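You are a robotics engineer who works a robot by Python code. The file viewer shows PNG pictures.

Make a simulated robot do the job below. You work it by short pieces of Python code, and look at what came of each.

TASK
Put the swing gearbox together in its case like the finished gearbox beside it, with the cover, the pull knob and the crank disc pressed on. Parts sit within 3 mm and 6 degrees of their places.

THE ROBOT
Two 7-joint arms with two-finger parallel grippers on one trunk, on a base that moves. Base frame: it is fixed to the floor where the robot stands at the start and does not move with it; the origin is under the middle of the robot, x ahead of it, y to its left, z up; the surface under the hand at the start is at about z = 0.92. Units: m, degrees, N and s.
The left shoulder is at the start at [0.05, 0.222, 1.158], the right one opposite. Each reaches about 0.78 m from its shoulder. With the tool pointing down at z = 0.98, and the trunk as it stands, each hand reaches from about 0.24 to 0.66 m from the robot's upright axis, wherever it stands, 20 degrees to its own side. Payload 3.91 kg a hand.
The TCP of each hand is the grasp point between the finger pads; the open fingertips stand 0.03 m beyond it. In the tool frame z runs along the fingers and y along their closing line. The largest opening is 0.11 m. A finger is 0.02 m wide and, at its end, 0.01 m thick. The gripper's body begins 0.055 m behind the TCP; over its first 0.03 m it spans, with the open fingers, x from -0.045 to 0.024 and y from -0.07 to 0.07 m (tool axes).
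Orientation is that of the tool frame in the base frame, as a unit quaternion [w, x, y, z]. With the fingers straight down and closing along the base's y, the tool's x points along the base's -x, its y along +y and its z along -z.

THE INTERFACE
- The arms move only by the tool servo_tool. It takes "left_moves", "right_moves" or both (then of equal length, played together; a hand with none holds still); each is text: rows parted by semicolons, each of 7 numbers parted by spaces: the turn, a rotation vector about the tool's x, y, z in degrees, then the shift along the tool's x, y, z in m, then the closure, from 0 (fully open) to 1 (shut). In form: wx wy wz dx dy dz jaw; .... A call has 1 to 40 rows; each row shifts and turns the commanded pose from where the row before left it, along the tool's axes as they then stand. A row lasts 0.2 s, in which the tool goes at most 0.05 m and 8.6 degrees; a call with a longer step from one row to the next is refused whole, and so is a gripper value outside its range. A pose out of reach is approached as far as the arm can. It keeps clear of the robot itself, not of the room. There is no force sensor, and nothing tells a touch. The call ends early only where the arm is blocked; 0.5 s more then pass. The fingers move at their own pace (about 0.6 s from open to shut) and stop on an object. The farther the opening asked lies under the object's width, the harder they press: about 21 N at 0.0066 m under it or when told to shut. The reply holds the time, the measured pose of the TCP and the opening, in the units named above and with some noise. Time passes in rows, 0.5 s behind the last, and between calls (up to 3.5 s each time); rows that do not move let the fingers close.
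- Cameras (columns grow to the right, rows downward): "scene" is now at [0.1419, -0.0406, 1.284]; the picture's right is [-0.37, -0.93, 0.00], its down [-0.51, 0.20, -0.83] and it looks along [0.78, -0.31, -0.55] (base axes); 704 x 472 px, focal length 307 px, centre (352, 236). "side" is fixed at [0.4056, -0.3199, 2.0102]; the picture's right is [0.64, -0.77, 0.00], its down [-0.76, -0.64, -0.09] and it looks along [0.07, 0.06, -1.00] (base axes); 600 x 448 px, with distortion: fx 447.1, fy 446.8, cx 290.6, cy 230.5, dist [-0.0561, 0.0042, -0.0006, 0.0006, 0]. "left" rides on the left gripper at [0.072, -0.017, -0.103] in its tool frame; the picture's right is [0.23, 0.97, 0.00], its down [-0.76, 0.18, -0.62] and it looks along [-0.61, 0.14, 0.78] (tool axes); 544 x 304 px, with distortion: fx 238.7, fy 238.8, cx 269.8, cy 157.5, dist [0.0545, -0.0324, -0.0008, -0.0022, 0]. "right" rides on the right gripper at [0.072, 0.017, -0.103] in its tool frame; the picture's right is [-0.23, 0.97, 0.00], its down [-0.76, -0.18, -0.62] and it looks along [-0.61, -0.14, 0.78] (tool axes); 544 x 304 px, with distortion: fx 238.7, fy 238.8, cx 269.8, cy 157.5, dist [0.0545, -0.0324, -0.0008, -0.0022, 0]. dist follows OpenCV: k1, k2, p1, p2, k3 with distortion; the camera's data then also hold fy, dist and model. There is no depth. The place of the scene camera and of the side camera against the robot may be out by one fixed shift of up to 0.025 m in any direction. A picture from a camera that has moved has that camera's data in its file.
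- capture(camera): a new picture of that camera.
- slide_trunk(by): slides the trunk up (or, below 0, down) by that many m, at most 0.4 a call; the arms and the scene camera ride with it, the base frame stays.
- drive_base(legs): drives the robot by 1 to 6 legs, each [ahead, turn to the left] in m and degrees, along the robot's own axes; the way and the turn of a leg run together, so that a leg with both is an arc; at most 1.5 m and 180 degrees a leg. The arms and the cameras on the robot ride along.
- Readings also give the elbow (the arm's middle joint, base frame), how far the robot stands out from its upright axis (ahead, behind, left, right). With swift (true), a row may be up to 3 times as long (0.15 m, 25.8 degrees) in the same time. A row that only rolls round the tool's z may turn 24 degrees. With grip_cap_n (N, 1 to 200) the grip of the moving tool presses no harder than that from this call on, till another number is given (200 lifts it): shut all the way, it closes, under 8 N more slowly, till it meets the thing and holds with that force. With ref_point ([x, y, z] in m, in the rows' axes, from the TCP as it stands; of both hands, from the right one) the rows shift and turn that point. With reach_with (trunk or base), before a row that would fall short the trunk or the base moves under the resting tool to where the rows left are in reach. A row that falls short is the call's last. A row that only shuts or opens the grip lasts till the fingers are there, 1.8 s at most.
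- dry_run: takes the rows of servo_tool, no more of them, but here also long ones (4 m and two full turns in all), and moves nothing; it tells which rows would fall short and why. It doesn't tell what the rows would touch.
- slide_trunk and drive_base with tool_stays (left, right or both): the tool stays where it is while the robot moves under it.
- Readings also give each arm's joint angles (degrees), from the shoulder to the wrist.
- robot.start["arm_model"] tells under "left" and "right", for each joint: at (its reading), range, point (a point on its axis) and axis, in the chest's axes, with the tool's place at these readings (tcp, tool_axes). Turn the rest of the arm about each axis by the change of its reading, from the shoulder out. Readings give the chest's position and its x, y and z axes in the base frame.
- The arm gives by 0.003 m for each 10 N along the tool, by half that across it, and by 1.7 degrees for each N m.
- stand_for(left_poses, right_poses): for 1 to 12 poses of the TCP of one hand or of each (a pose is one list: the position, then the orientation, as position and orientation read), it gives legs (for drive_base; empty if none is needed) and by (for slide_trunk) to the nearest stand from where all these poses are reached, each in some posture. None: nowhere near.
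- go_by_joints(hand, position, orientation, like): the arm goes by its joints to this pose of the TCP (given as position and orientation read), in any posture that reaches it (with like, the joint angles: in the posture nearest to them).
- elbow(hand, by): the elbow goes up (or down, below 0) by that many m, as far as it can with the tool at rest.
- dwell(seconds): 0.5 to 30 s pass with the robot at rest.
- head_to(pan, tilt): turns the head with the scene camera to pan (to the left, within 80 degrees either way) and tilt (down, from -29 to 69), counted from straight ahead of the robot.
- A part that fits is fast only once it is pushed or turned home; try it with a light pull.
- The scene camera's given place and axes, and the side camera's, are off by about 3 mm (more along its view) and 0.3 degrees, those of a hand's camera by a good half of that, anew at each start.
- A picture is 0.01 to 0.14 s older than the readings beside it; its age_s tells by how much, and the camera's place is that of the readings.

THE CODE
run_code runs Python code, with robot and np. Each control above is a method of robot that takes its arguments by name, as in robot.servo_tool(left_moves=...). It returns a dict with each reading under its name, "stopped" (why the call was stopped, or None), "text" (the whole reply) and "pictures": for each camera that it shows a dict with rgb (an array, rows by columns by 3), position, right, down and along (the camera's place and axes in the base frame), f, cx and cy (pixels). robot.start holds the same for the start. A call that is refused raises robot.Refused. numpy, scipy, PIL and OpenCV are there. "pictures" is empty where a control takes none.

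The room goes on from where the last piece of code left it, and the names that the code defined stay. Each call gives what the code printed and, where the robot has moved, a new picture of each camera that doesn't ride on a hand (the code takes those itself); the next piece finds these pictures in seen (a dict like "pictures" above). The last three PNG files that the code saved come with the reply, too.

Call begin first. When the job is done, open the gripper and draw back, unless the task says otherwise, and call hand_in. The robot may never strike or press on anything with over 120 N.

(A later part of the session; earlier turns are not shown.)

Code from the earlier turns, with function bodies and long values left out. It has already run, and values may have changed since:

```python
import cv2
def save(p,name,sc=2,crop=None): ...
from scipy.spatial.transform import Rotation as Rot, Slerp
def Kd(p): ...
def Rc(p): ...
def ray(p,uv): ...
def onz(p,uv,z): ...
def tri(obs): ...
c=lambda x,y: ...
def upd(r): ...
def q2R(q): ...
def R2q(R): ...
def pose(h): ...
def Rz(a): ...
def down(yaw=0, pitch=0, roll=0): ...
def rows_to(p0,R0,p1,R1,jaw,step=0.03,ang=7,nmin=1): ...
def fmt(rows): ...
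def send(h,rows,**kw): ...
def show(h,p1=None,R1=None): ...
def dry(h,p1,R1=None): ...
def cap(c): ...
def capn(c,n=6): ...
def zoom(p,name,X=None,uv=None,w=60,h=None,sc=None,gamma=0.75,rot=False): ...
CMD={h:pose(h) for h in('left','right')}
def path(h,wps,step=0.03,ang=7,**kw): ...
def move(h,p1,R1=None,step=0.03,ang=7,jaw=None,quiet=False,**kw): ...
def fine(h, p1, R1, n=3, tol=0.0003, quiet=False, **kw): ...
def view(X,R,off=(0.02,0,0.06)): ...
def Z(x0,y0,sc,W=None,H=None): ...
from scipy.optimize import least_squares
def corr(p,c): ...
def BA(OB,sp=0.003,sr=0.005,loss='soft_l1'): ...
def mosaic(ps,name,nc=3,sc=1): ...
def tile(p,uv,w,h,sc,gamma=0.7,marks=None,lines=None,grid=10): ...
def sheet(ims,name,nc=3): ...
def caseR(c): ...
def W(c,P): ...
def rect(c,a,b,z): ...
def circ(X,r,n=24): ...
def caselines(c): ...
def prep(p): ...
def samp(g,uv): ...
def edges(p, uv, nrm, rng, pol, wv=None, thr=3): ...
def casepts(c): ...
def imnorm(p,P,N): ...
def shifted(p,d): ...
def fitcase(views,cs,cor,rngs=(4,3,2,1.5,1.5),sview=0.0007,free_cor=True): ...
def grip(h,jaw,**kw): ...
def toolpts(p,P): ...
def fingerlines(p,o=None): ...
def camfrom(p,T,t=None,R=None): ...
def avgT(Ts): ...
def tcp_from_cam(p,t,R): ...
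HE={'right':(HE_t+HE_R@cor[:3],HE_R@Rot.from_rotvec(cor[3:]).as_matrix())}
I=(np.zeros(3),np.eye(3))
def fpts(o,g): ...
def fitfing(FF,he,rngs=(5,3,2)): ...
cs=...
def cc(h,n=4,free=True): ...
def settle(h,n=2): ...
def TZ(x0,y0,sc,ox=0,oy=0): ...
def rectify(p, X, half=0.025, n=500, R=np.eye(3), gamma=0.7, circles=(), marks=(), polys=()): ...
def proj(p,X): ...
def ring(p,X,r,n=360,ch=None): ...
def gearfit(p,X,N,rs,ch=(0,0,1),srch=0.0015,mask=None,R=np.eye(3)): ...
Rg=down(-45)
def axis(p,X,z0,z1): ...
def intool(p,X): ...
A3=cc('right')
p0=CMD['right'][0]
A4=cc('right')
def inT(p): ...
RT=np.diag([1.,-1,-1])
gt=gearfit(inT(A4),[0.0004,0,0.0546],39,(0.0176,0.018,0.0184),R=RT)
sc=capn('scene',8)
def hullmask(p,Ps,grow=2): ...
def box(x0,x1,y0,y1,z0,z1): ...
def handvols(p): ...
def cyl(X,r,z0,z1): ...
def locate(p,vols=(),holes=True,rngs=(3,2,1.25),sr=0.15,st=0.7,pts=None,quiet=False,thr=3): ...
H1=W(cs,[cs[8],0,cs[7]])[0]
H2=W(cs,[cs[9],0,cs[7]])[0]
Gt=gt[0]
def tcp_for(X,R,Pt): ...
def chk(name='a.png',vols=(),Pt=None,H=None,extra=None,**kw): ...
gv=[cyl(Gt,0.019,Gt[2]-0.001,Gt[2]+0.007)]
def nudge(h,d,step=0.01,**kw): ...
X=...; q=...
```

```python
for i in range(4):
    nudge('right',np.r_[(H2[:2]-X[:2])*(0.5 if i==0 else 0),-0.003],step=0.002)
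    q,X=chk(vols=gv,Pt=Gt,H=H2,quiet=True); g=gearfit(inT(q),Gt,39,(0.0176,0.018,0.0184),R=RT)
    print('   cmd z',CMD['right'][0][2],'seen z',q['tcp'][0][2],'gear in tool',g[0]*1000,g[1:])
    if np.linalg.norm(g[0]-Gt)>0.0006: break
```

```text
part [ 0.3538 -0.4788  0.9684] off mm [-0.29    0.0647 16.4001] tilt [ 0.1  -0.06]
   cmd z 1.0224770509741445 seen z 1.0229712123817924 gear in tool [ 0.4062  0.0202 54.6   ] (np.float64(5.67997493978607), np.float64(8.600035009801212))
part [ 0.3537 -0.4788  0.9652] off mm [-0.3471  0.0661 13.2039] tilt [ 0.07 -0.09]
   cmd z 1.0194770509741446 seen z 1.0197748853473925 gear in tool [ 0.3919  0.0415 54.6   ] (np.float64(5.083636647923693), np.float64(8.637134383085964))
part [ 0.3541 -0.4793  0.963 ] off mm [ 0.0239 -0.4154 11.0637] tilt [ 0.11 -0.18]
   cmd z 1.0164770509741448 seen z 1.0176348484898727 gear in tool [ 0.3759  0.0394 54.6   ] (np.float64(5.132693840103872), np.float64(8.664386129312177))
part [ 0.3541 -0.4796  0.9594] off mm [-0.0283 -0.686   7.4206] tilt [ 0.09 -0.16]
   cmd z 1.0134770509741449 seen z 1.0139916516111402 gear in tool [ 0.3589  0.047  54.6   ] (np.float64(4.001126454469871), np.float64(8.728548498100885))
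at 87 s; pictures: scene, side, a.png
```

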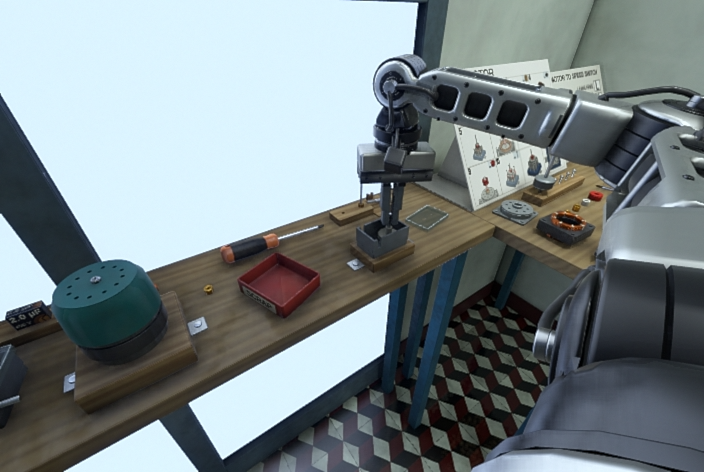

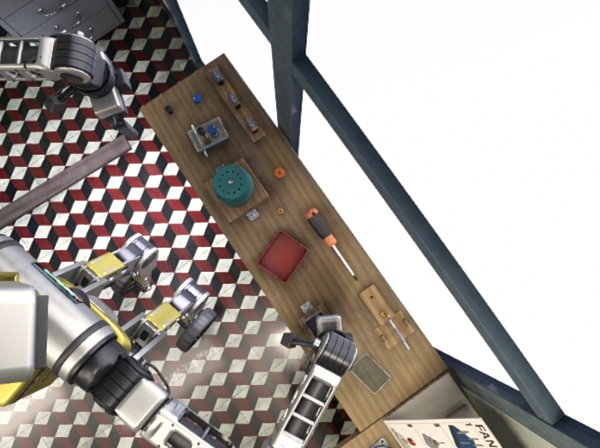

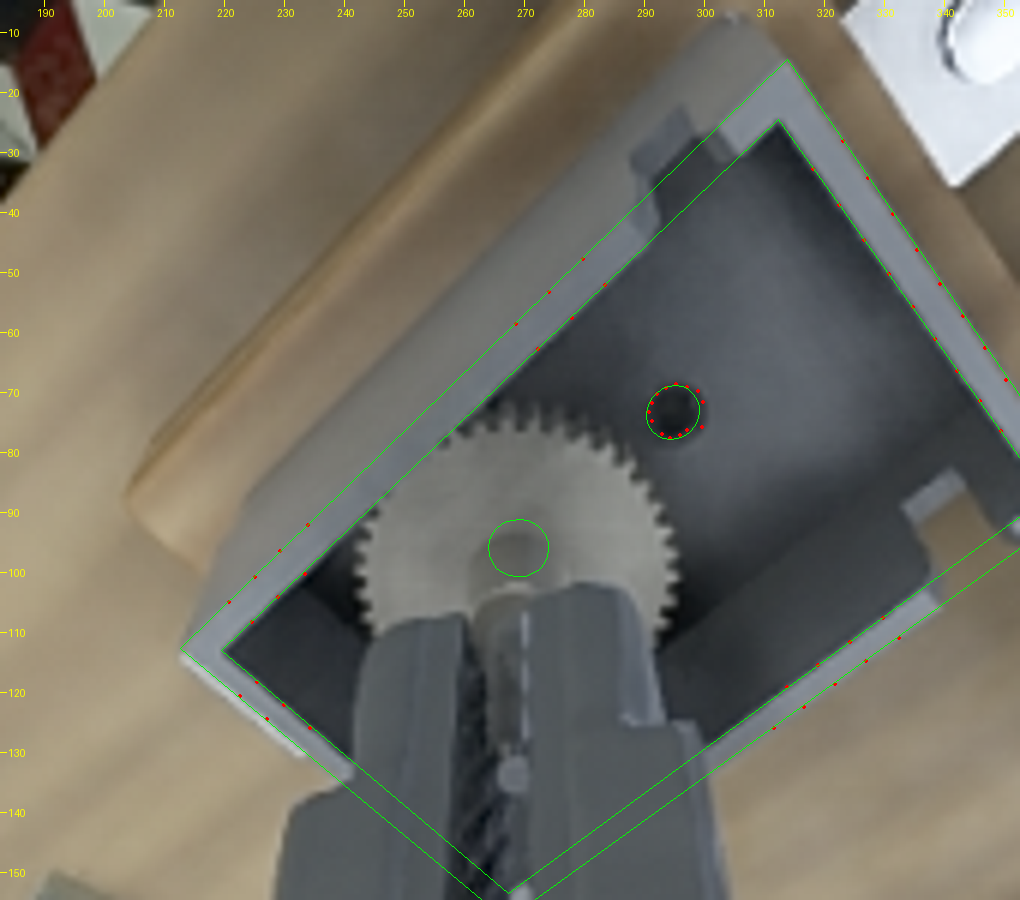

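```python
nudge('right',[0,0.0002,-0.001],step=0.002)
grip('right',0.82)
B1=locate(cc('right'),[cyl(H2,0.019,0.952,0.96)])
nudge('right',[0,0,0.045])
B2=locate(cc('right'),[cyl(H2,0.019,0.952,0.96)])
for B in(B1,B2):
    for z in(0.957,0.958): g=gearfit(B,[H2[0],H2[1],z],39,(0.0176,0.018,0.0184)); print(z,(g[0]-H2)*1000,g[1:])
sheet([tile(B,(268,90),70,70,5,lines=[axis(B,H2,0.958,0.9987),proj(B,circ([H2[0],H2[1],0.958],0.0187))])[0] for B in(B1,B2)],'a.png')
```

```text
right opening 0.0197
locate: n 57 med 0.123 shift mm [ 0.1698 -0.6968  0.303 ] rot [-0.0715  0.0069 -0.0197]
locate: n 73 med 0.095 shift mm [-0.0509 -0.4172  0.0635] rot [-0.0452 -0.0293 -0.0275]
0.957 [ 0.1334 -0.6368  5.0295] (np.float64(3.830569325336291), np.float64(5.222560800127387))
0.958 [-0.1124 -0.2447  6.0295] (np.float64(3.8778881029147394), np.float64(5.234966492694584))
0.957 [ 0.1    -0.4171  5.0295] (np.float64(5.550938599168926), np.float64(5.183095084844305))
0.958 [-0.0859 -0.1039  6.0295] (np.float64(5.5503803022766), np.float64(5.192596286089069))
at 91 s; pictures: scene, side, a.png
```

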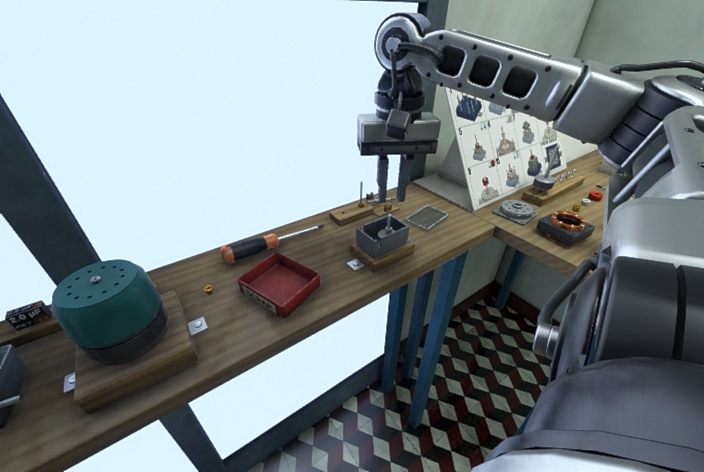

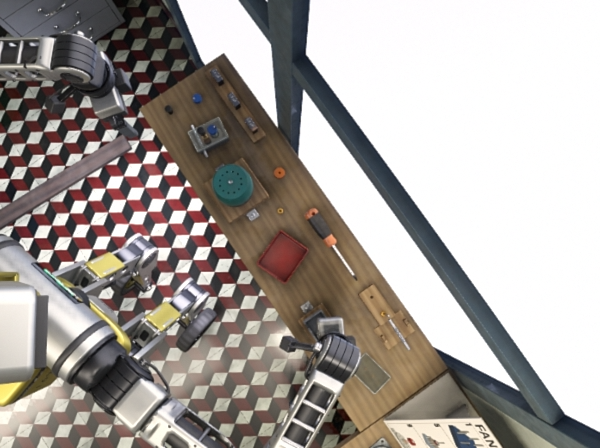

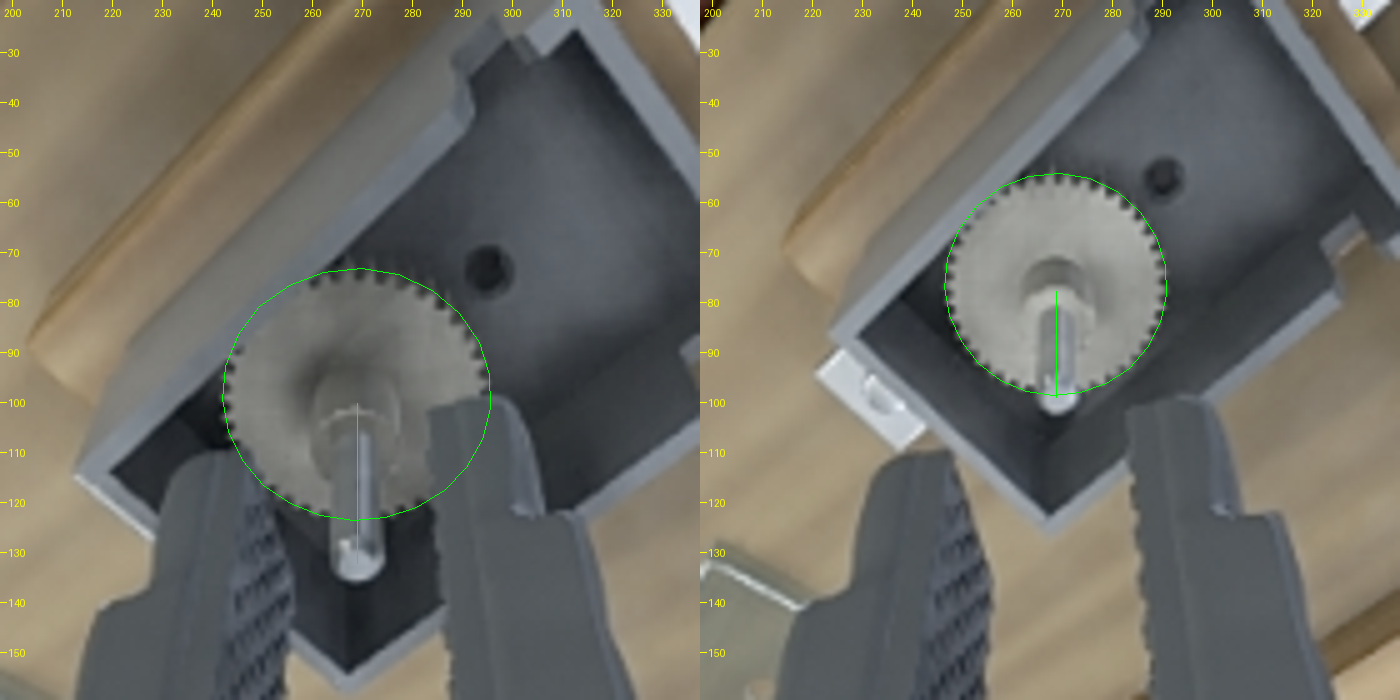

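```python
Rp=down(-100); Xp=np.array([0.4780,-0.5580,0.9418])
print(dry('right',[Xp[0],Xp[1],1.06],Rp))
move('right',[Xp[0],Xp[1],1.065],Rp,jaw=0.75)
print(dry('right',[Xp[0],Xp[1],1.0],Rp))
move('right',[Xp[0],Xp[1],1.035],Rp); settle('right')
A1=cc('right'); PR=dict(N=13,rs=(0.0052,0.0057,0.0061),ch=(1,0,0),srch=0.001)
g=gearfit(A1,Xp,**PR); print(g,intool(A1,g[0])*1000)
tile(A1,(268,95),60,60,7,lines=[axis(A1,Xp,0.9418,0.9942),proj(A1,circ(Xp,0.0068))]+fingerlines(A1))[0].save('a.png')
```

```text
every row is in reach
right t=93.2 p=[ 0.4792 -0.5567  1.0655] open=0.0277 J=[-52.6, 127.1, 32.5, 47.4, -57.0, 86.9, -97.5] err=[1.2 1.3 0.5] rot=[-0.15  0.18 -0.14]
every row is in reach
right t=93.8 p=[ 0.4789 -0.5583  1.0354] open=0.0277 J=[-54.9, 125.7, 31.9, 49.9, -56.9, 82.6, -96.9] err=[ 0.9 -0.3  0.4] rot=[-0.34 -0.13  0.18]
(array([ 0.4777, -0.5581,  0.9418]), np.float64(3.8555147311888076), np.float64(4.810806559552031)) [-0.2507 -1.0748 93.2814]
at 94 s; pictures: scene, side, a.png
```

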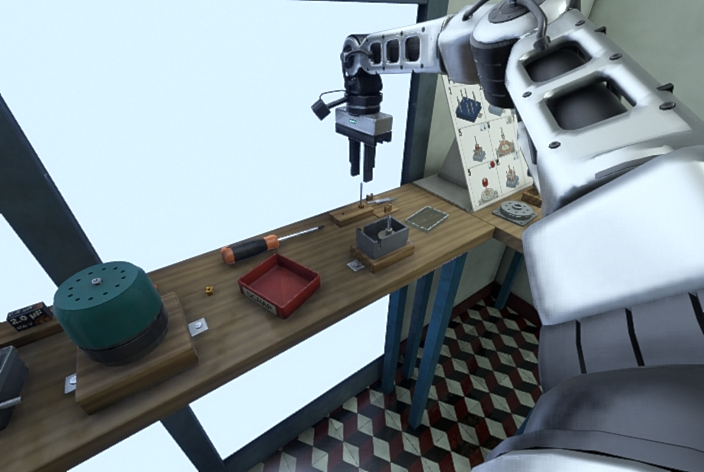

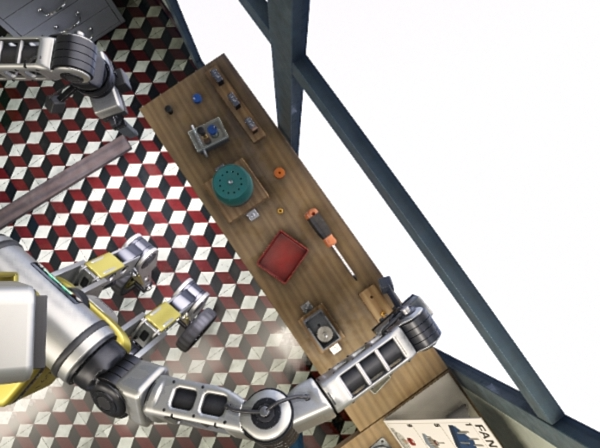

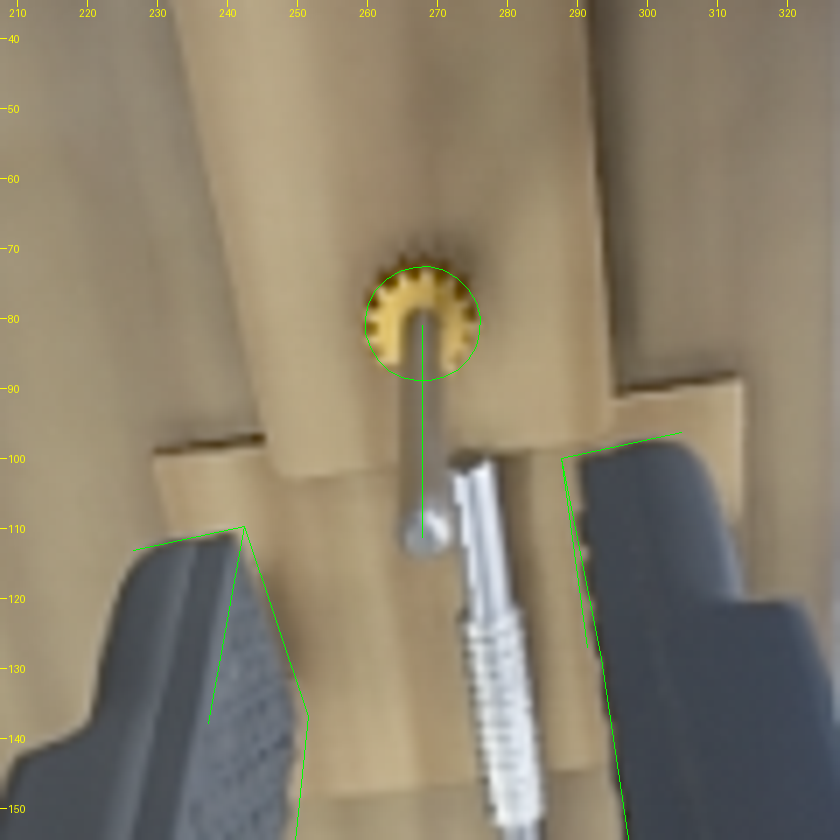

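```python
def tnudge(h,d,**kw): return nudge(h,CMD[h][1]@np.array(d),**kw)
tnudge('right',[0,-0.0007,0.033])
A2=cc('right'); g2=gearfit(A2,Xp,**PR); print(g2,intool(A2,g2[0])*1000)
e=intool(A2,g2[0])[1]
if abs(e)>0.0003:
    tnudge('right',[0,e,0]); A2=cc('right'); g2=gearfit(A2,Xp,**PR); print(g2,intool(A2,g2[0])*1000)
grip('right',0.9); grip('right',1.0)
A3=cc('right'); g3=gearfit(A3,Xp,**PR); print(g3,intool(A3,g3[0])*1000); show('right',*CMD['right'])
Pt=intool(A3,g3[0])
p0=CMD['right'][0]
path('right',[(p0+[0,0,0.015],None,0.004),(p0+[0,0,0.085],None,0.02)]); settle('right'); show('right',*CMD['right'])
A4=cc('right'); 
print(gearfit(inT(A3),Pt,R=RT,**PR)); gt=gearfit(inT(A4),Pt,R=RT,**PR); print(gt)
sc=capn('scene',8); X=toolpts(A4,[0,0,0.055])[0]
sheet([tile(p,(268,110),35,35,8,lines=[proj(inT(p),circ(Pt,0.0068))])[0] for p in(A2,A3,A4)]+[tile(sc,proj(sc,X)[0],28,28,10)[0]],'a.png',2)
```

```text
(array([ 0.4769, -0.5582,  0.9418]), np.float64(2.1215247725887374), np.float64(4.433713853247692)) [-0.3308 -0.8859 60.7478]
(array([ 0.4773, -0.5579,  0.9418]), np.float64(2.6563479066787443), np.float64(4.792364590150519)) [-0.6165 -0.0747 60.2609]
right opening 0.011
right opening 0.0038
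(array([ 0.4771, -0.5578,  0.9418]), np.float64(2.4386073527490204), np.float64(3.986607413244499)) [-0.411  -0.0173 60.193 ]
right t=99.4 p=[ 0.4776 -0.5574  1.0018] open=0.0038 J=[-57.5, 124.3, 31.5, 52.3, -56.6, 78.1, -96.2] err=[ 1.1618  0.3246 -0.2   ] rot=[ 0.06 -0.25  0.02]
right t=101.9 p=[ 0.477  -0.5571  1.0894] open=0.0038 J=[-50.1, 128.0, 32.2, 45.8, -56.7, 89.8, -98.4] err=[0.5618 0.6246 2.4   ] rot=[ 0.05 -0.41  0.18]
(array([-0.0004, -0.    ,  0.0602]), np.float64(2.427514858729594), np.float64(7.033884236323478))
(array([-0.0011, -0.0004,  0.0602]), np.float64(1.6712832835097031), np.float64(0.5444980751543174))
at 102 s; pictures: scene, side, a.png
```

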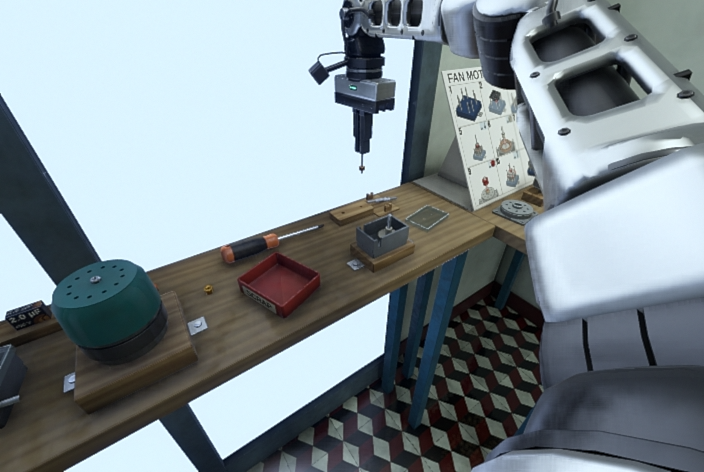

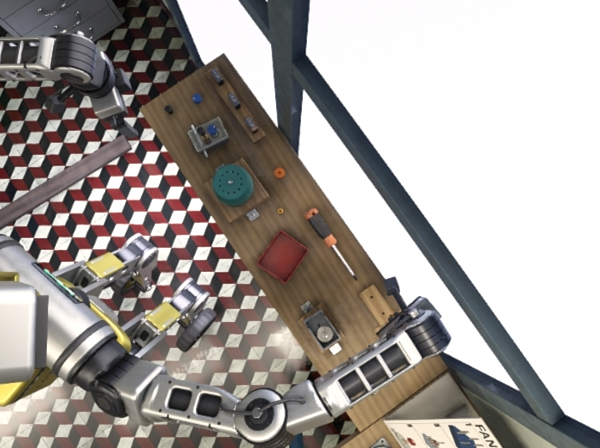

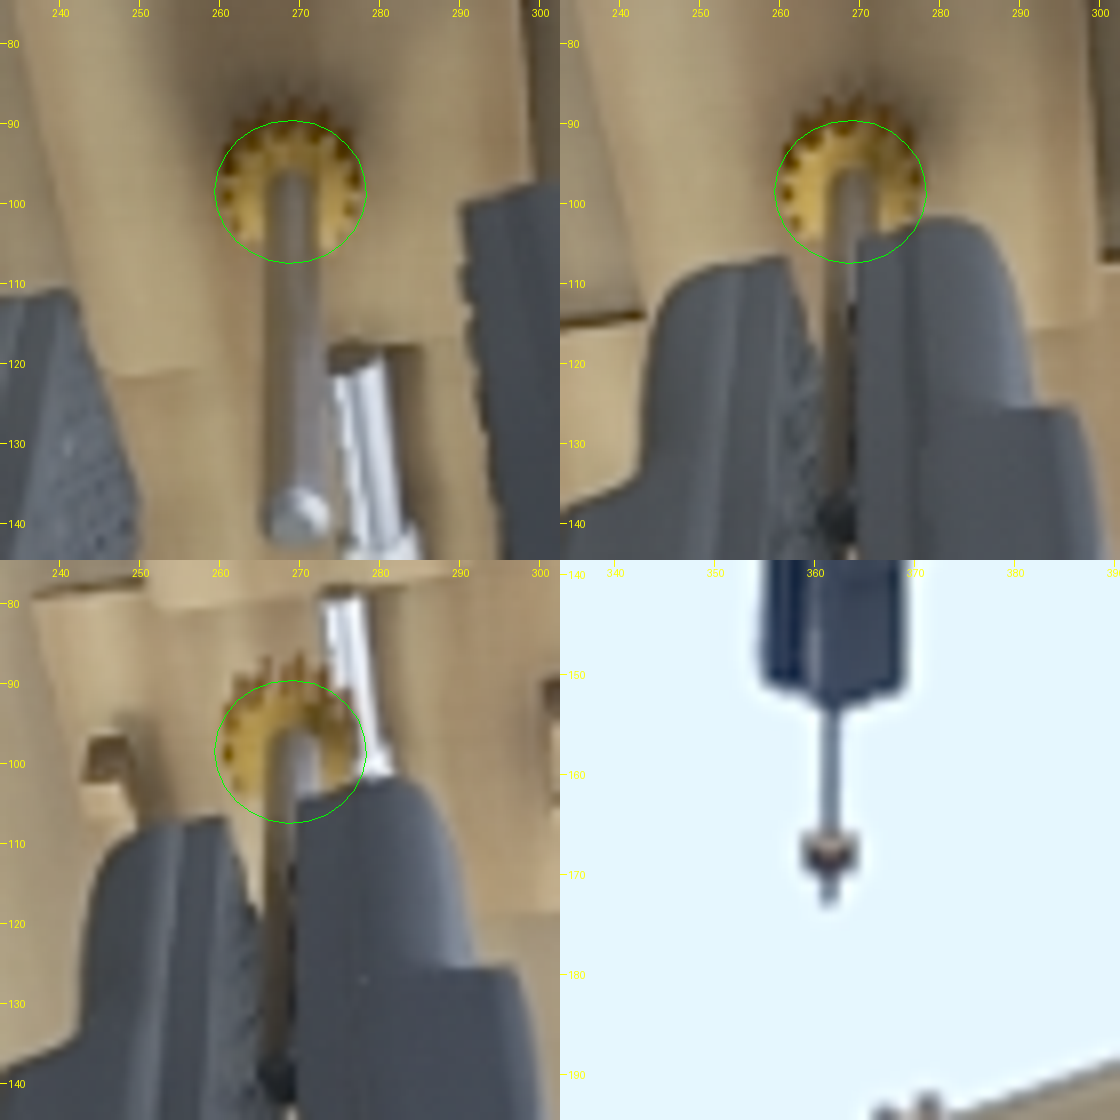

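```python
Pt=np.array([-0.0004,0,0.0602])
move('right',tcp_for([H1[0],H1[1],1.028],Rp,Pt),Rp); settle('right')
pv_=[cyl(Pt,0.007,Pt[2],Pt[2]+0.007),cyl(Pt,0.003,0.03,Pt[2]+0.015)]
OUTV=[cyl(H2,0.019,0.952,0.959),cyl(H2,0.004,0.95,1.0)]
def chk(name='a.png',vols=(),Pt=None,H=None,wv=(),free=True,uv=(268,80),**kw):
    p=cc('right',free=free); q=locate(p,[toolpts(p,v) for v in vols]+list(wv),**kw)
    X=toolpts(q,Pt)[0]; print('part',X,'off mm',(X-H)*1000,'tilt',np.degrees(q['tcp'][1][:2,2]).round(2),'z-cmd',round((q['tcp'][0][2]-CMD['right'][0][2])*1000,2))
    tile(q,uv,85,75,6,lines=[proj(q,l) for l in caselines(cs)],marks=q['used'])[0].save(name)
    return q,X
q,X=chk(vols=pv_,Pt=Pt,H=H1,wv=OUTV)
for zt in(0.995,0.972,0.972):
    nudge('right',np.r_[H1[:2]-X[:2],zt-X[2]])
    q,X=chk(vols=pv_,Pt=Pt,H=H1,wv=OUTV)
print(gearfit(inT(q),Pt,R=RT,**PR)); print(gearfit(q,X,**PR)); print(gearfit(q,[H2[0],H2[1],0.958],39,(0.0176,0.018,0.0184)))
tile(q,(268,100),30,30,14,lines=[proj(q,l) for l in caselines(cs)]+[axis(q,X,X[2],0.952)])[0].save('b.png')
```

```text
right t=103.6 p=[ 0.3603 -0.4538  1.0882] open=0.0038 J=[-9.7, 103.3, 21.7, 100.4, -75.0, 98.5, -64.9] err=[-0.1621  1.8028  0.    ] rot=[-0.12 -0.4   0.18]
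locate: n 69 med 0.17 shift mm [ 0.5676 -0.0158 -0.3367] rot [ 0.0238 -0.0777 -0.0033]
part [ 0.3613 -0.4555  1.0279] off mm [ 0.9022  0.5229 75.9472] tilt [0.27 0.03] z-cmd -0.08
locate: n 57 med 0.164 shift mm [ 0.0252 -0.0262  0.0557] rot [-0.0214 -0.011  -0.0231]
part [ 0.3594 -0.4569  0.9956] off mm [-0.968  -0.9424 43.6462] tilt [ 0.17 -0.08] z-cmd 0.53
locate: n 37 med 0.258 shift mm [-0.248  -0.6433 -0.1447] rot [-0.0034 -0.0024  0.0183]
part [ 0.361  -0.4555  0.9719] off mm [ 0.6498  0.5336 19.8988] tilt [ 0.22 -0.02] z-cmd 0.4
locate: n 37 med 0.239 shift mm [ 0.0911 -0.4028  0.0622] rot [-0.0032 -0.0066 -0.0009]
part [ 0.3603 -0.4561  0.9721] off mm [-0.1042 -0.0626 20.1308] tilt [ 0.24 -0.  ] z-cmd 0.5
(array([-0.0004,  0.0001,  0.0602]), np.float64(2.841788013437285), np.float64(7.360313705511266))
(array([ 0.3603, -0.456 ,  0.9721]), np.float64(2.851017632531679), np.float64(4.197944715546594))
(array([ 0.3537, -0.4791,  0.958 ]), np.float64(2.219214412622167), np.float64(4.975262215423704))
at 108 s; pictures: scene, side, a.png, b.png
```

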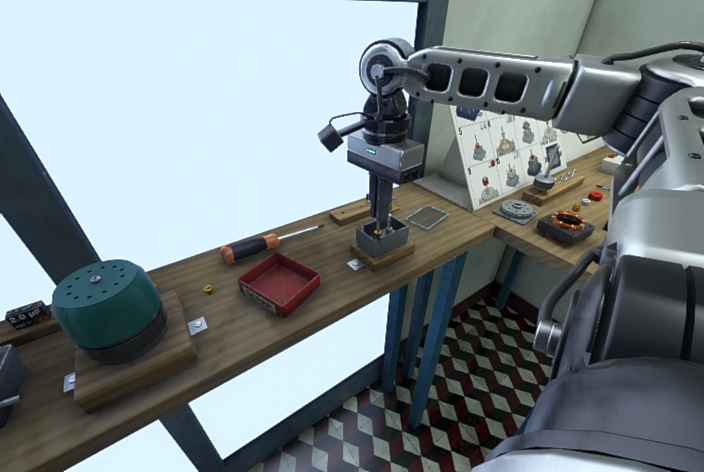

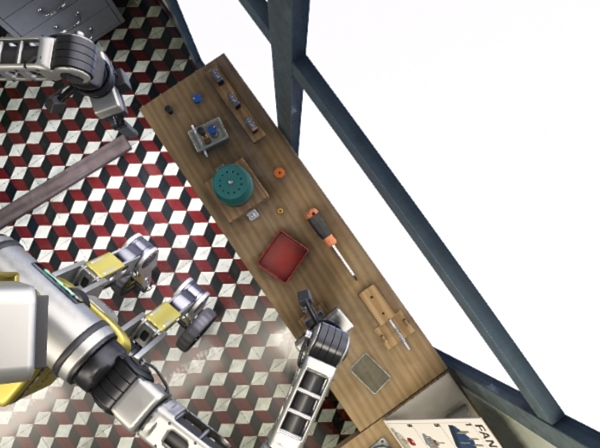

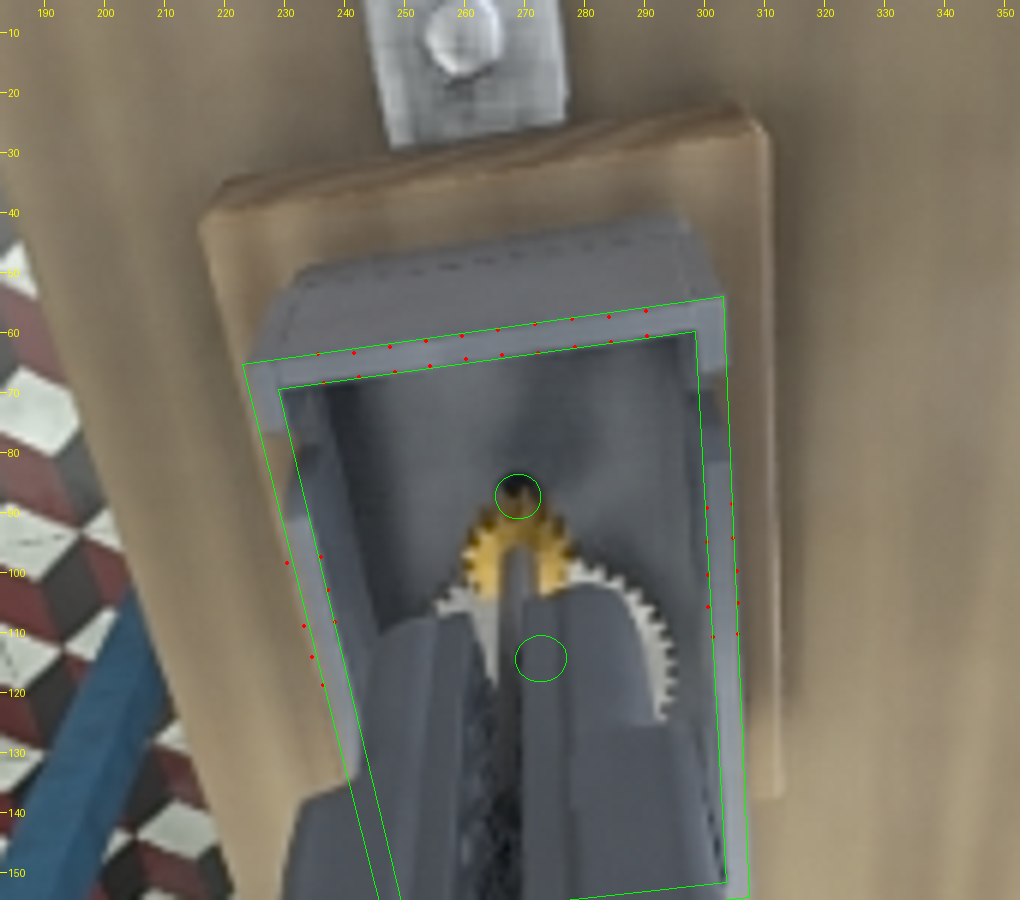

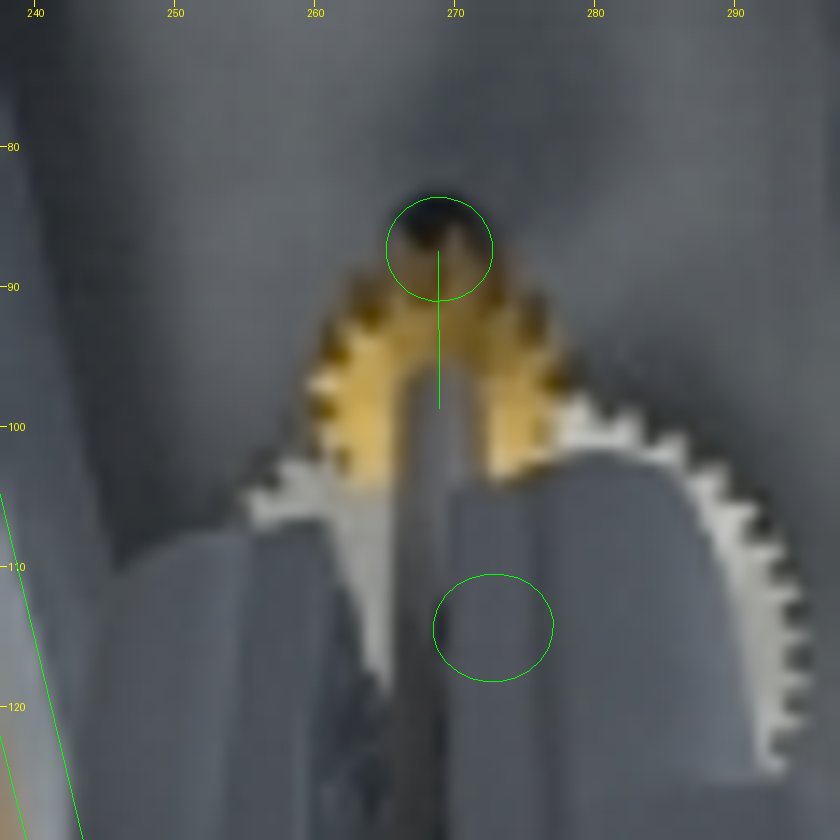

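```python
z0=q['tcp'][0][2]-CMD['right'][0][2]
for i in range(5):
    dz=max(-0.0025,0.9595-X[2])
    e=(H1[:2]-X[:2]); e=e*0.7 if np.linalg.norm(e)>0.0003 else e*0
    nudge('right',np.r_[e,dz],step=0.002)
    q,X=chk(vols=pv_,Pt=Pt,H=H1,wv=OUTV,quiet=True); g=gearfit(inT(q),Pt,R=RT,**dict(PR,srch=0.0005))
    print('    in tool',g[0]*1000,g[1:])
    if np.linalg.norm(g[0]-Pt)>0.0008 or q['tcp'][0][2]-CMD['right'][0][2]-z0>0.0015: break
tile(q,(268,105),35,35,12,lines=[proj(inT(q),circ(Pt,0.0068))])[0].save('b.png')
```

```text
part [ 0.3604 -0.4562  0.9693] off mm [-0.0186 -0.2314 17.3637] tilt [ 0.16 -0.07] z-cmd 0.24
    in tool [-0.3234  0.072  60.2   ] (np.float64(2.481209208730124), np.float64(8.125380187279138))
part [ 0.3604 -0.4561  0.9669] off mm [-0.0086 -0.1221 14.9201] tilt [0.2 0. ] z-cmd 0.29
    in tool [-0.3105 -0.0443 60.2   ] (np.float64(3.590823789392714), np.float64(7.2796140872081185))
part [ 0.3603 -0.4562  0.9648] off mm [-0.0492 -0.1989 12.8774] tilt [ 0.21 -0.05] z-cmd 0.75
    in tool [-0.3508 -0.0357 60.2   ] (np.float64(3.8583960302073983), np.float64(7.5568081134299385))
part [ 0.3603 -0.4562  0.9628] off mm [-0.0883 -0.2136 10.8501] tilt [ 0.2  -0.01] z-cmd 1.22
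    in tool [-0.3034 -0.0348 60.2   ] (np.float64(3.797838390508501), np.float64(7.0670677713623515))
part [ 0.3602 -0.4564  0.9596] off mm [-0.1545 -0.3619  7.6401] tilt [ 0.19 -0.04] z-cmd 0.51
    in tool [-0.3066  0.0095 60.2   ] (np.float64(4.288393620924817), np.float64(7.046839773065533))
at 114 s; pictures: scene, side, a.png, b.png
```

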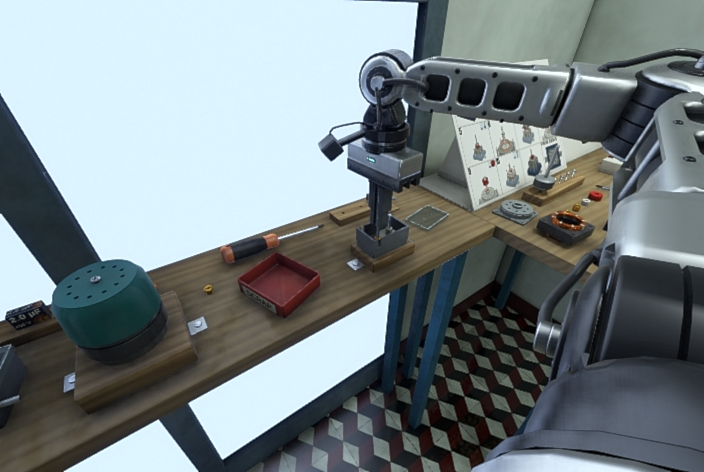

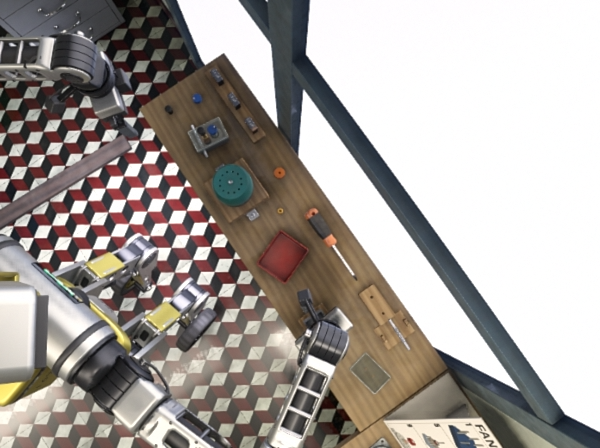

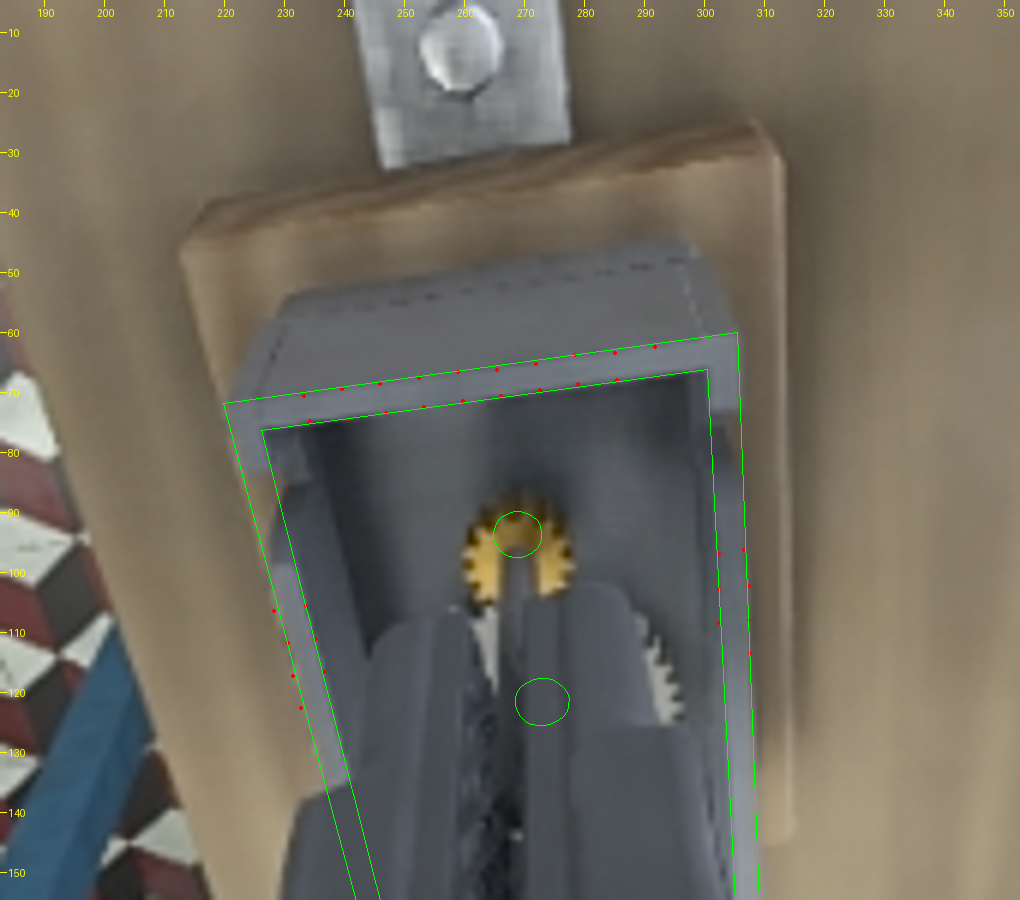

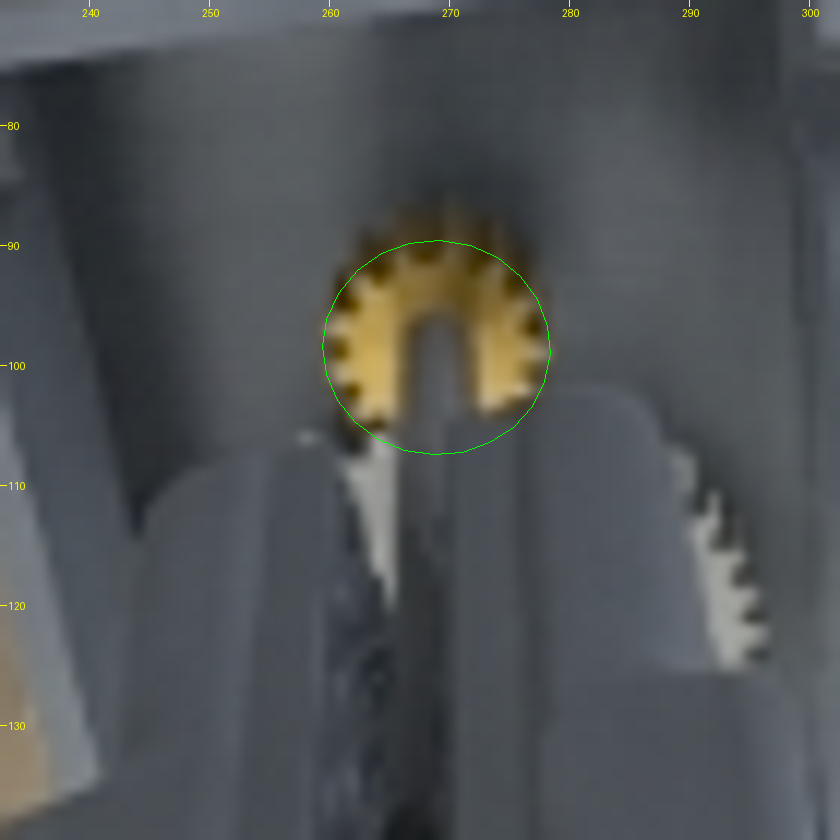

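```python
nudge('right',[0,0,-0.0005],step=0.002)
grip('right',0.8); nudge('right',[0,0,0.04]); grip('right',0.3)
PINV=[cyl(H1,0.007,0.952,0.96),cyl(H1,0.003,0.95,1.013)]
B1=locate(cc('right'),OUTV+PINV,holes=False)
move('right',[0.352,-0.465,1.062],down(-15,0)); settle('right')
B2=locate(cc('right'),OUTV+PINV,holes=False)
sheet([tile(B,(268,90),60,60,6,lines=[axis(B,H2,0.958,0.9987),axis(B,H1,0.959,1.0115),proj(B,circ([H2[0],H2[1],0.958],0.0187))])[0] for B in(B1,B2)],'a.png')
print(proj(B1,[[*H1[:2],1.0115],[*H2[:2],0.9987]]),proj(B2,[[*H1[:2],1.0115],[*H2[:2],0.9987]]))
```

```text
right opening 0.022
right opening 0.0769
locate: n 90 med 0.175 shift mm [-0.1487  0.5425 -0.0453] rot [ 0.0223 -0.0044  0.0045]
right t=121.9 p=[ 0.3528 -0.4649  1.0613] open=0.0769 J=[-8.6, 95.4, 21.4, 102.8, -82.1, 100.7, -150.1] err=[ 0.8  0.1 -0.7] rot=[-0.06 -0.45  0.05]
locate: n 71 med 0.165 shift mm [0.3939 0.5799 0.2912] rot [ 0.0326  0.0061 -0.0191]
[[269.8359 106.8285]
 [273.8143 126.8822]] [[284.392  107.3976]
 [252.2111 105.8373]]
at 122 s; pictures: scene, side, a.png
```

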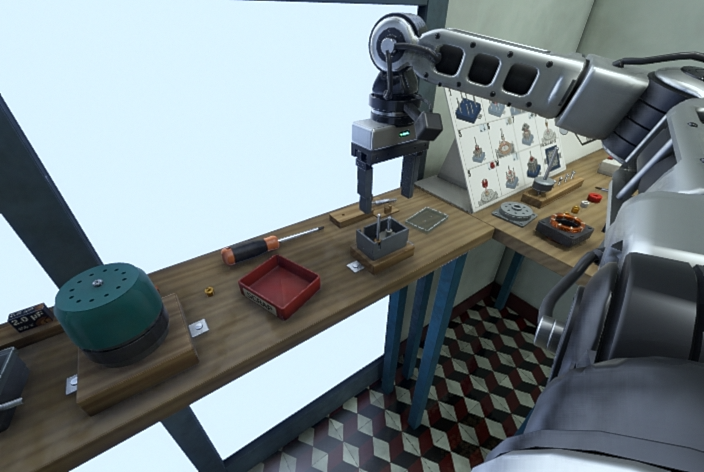

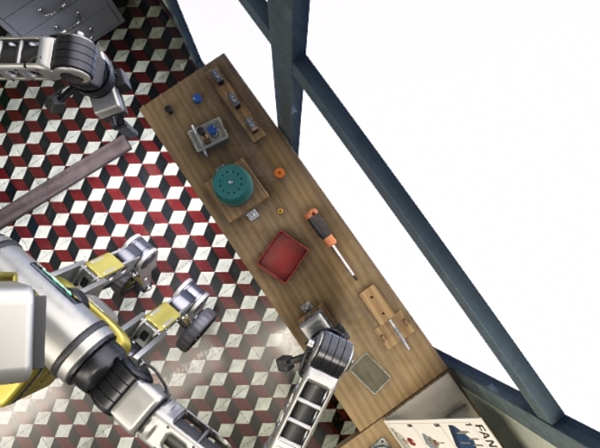

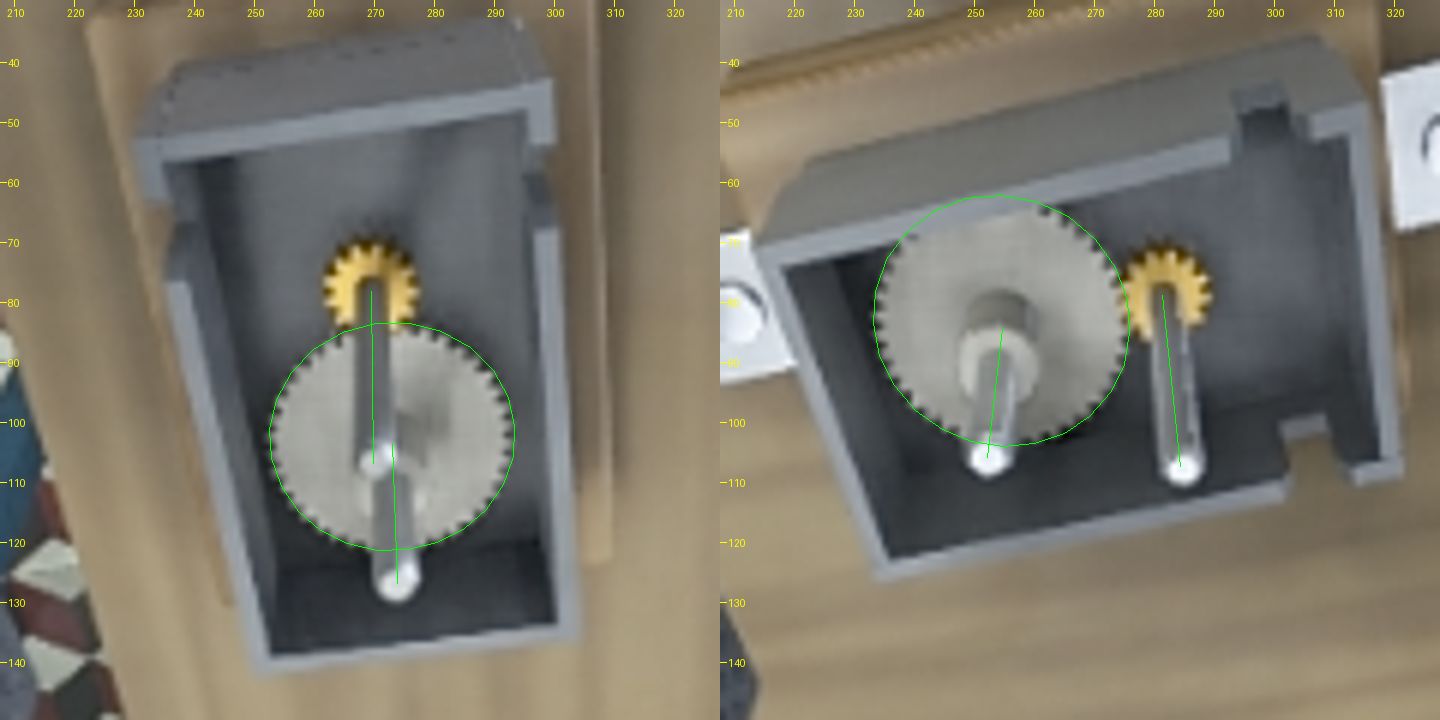

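```python
robot.head_to(pan=-25,tilt=35)
move('right',[0.40,-0.40,1.12],down(-15),jaw=0.3)
OV=[]
for X0,yaw,pit,off in [([0.51,-0.205,0.925],10,25,(0.01,0,0.09)),([0.55,-0.16,0.925],30,15,(0.0,0,0.17)),([0.55,-0.14,0.925],-20,0,(0.0,0,0.18))]:
    Rv=down(yaw,pit); pv=view(X0,Rv,off); t=dry('right',pv,Rv); print(pv,t)
```

```text
right t=125.0 p=[ 0.4007 -0.3988  1.1194] open=0.0769 J=[-22.2, 118.6, 30.1, 96.4, -63.4, 91.5, -145.3] err=[ 0.7  1.2 -0.6] rot=[ 0.07 -0.36 -0.06]
[ 0.4815 -0.21    1.0108] every row is in reach
[ 0.5119 -0.182   1.0892] every row is in reach
[ 0.55  -0.14   1.105] right hand would fall short: row 7, 8 (row 7: joint 1, 2 at its end (1 is at the shoulder); short by 0.027 m and 0.0 degrees; another posture of the arm reaches the last pose; with reach_with the robot looks for a place from which the rows are in reach)
at 125 s; pictures: scene, side
```

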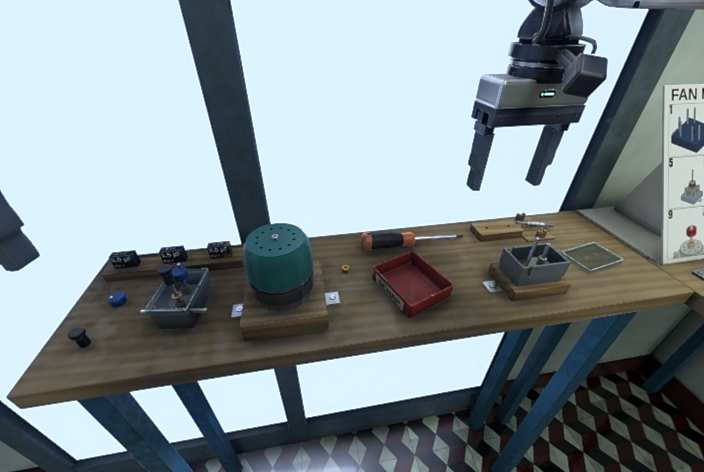

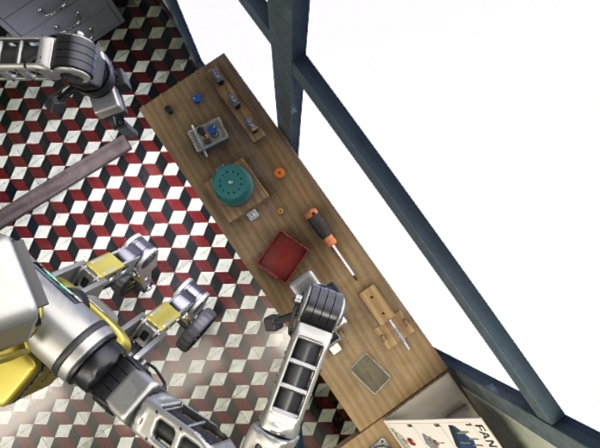

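```python
Rv=down(30,15); move('right',[0.49,-0.23,1.11],down(10,15)); move('right',view([0.55,-0.16,0.925],Rv,(0,0,0.17)),Rv); settle('right'); OV.append(cc('right'))
Rv=down(15,25); move('right',[0.485,-0.225,1.08],Rv); move('right',view([0.51,-0.21,0.925],Rv,(0.012,0,0.085)),Rv); settle('right'); OV.append(cc('right'))
mosaic(OV,'a.png',1,2.2)
```

```text
right t=126.8 p=[ 0.4915 -0.2277  1.111 ] open=0.0769 J=[-41.0, 138.4, 47.9, 97.6, -64.2, 69.2, -148.0] err=[1.5 2.3 1. ] rot=[-0.04  0.01 -0.06]
right t=127.8 p=[ 0.5141 -0.1814  1.0896] open=0.0769 J=[-50.4, 143.2, 54.6, 91.8, -62.7, 66.6, -166.4] err=[2.2045 0.5996 0.3926] rot=[ 0.14 -0.08  0.19]
right t=129.3 p=[ 0.4857 -0.225   1.0799] open=0.0769 J=[-40.9, 131.5, 45.6, 109.7, -77.5, 56.1, -143.5] err=[ 0.7  0.  -0.1] rot=[-0.03 -0.3   0.17]
right t=130.4 p=[ 0.4859 -0.2153  1.0071] open=0.0769 J=[-49.3, 133.6, 41.9, 112.4, -89.0, 46.9, -134.4] err=[ 0.0934  1.1826 -0.0076] rot=[-0.08 -0.31  0.4 ]
at 131 s; pictures: scene, side, a.png
```

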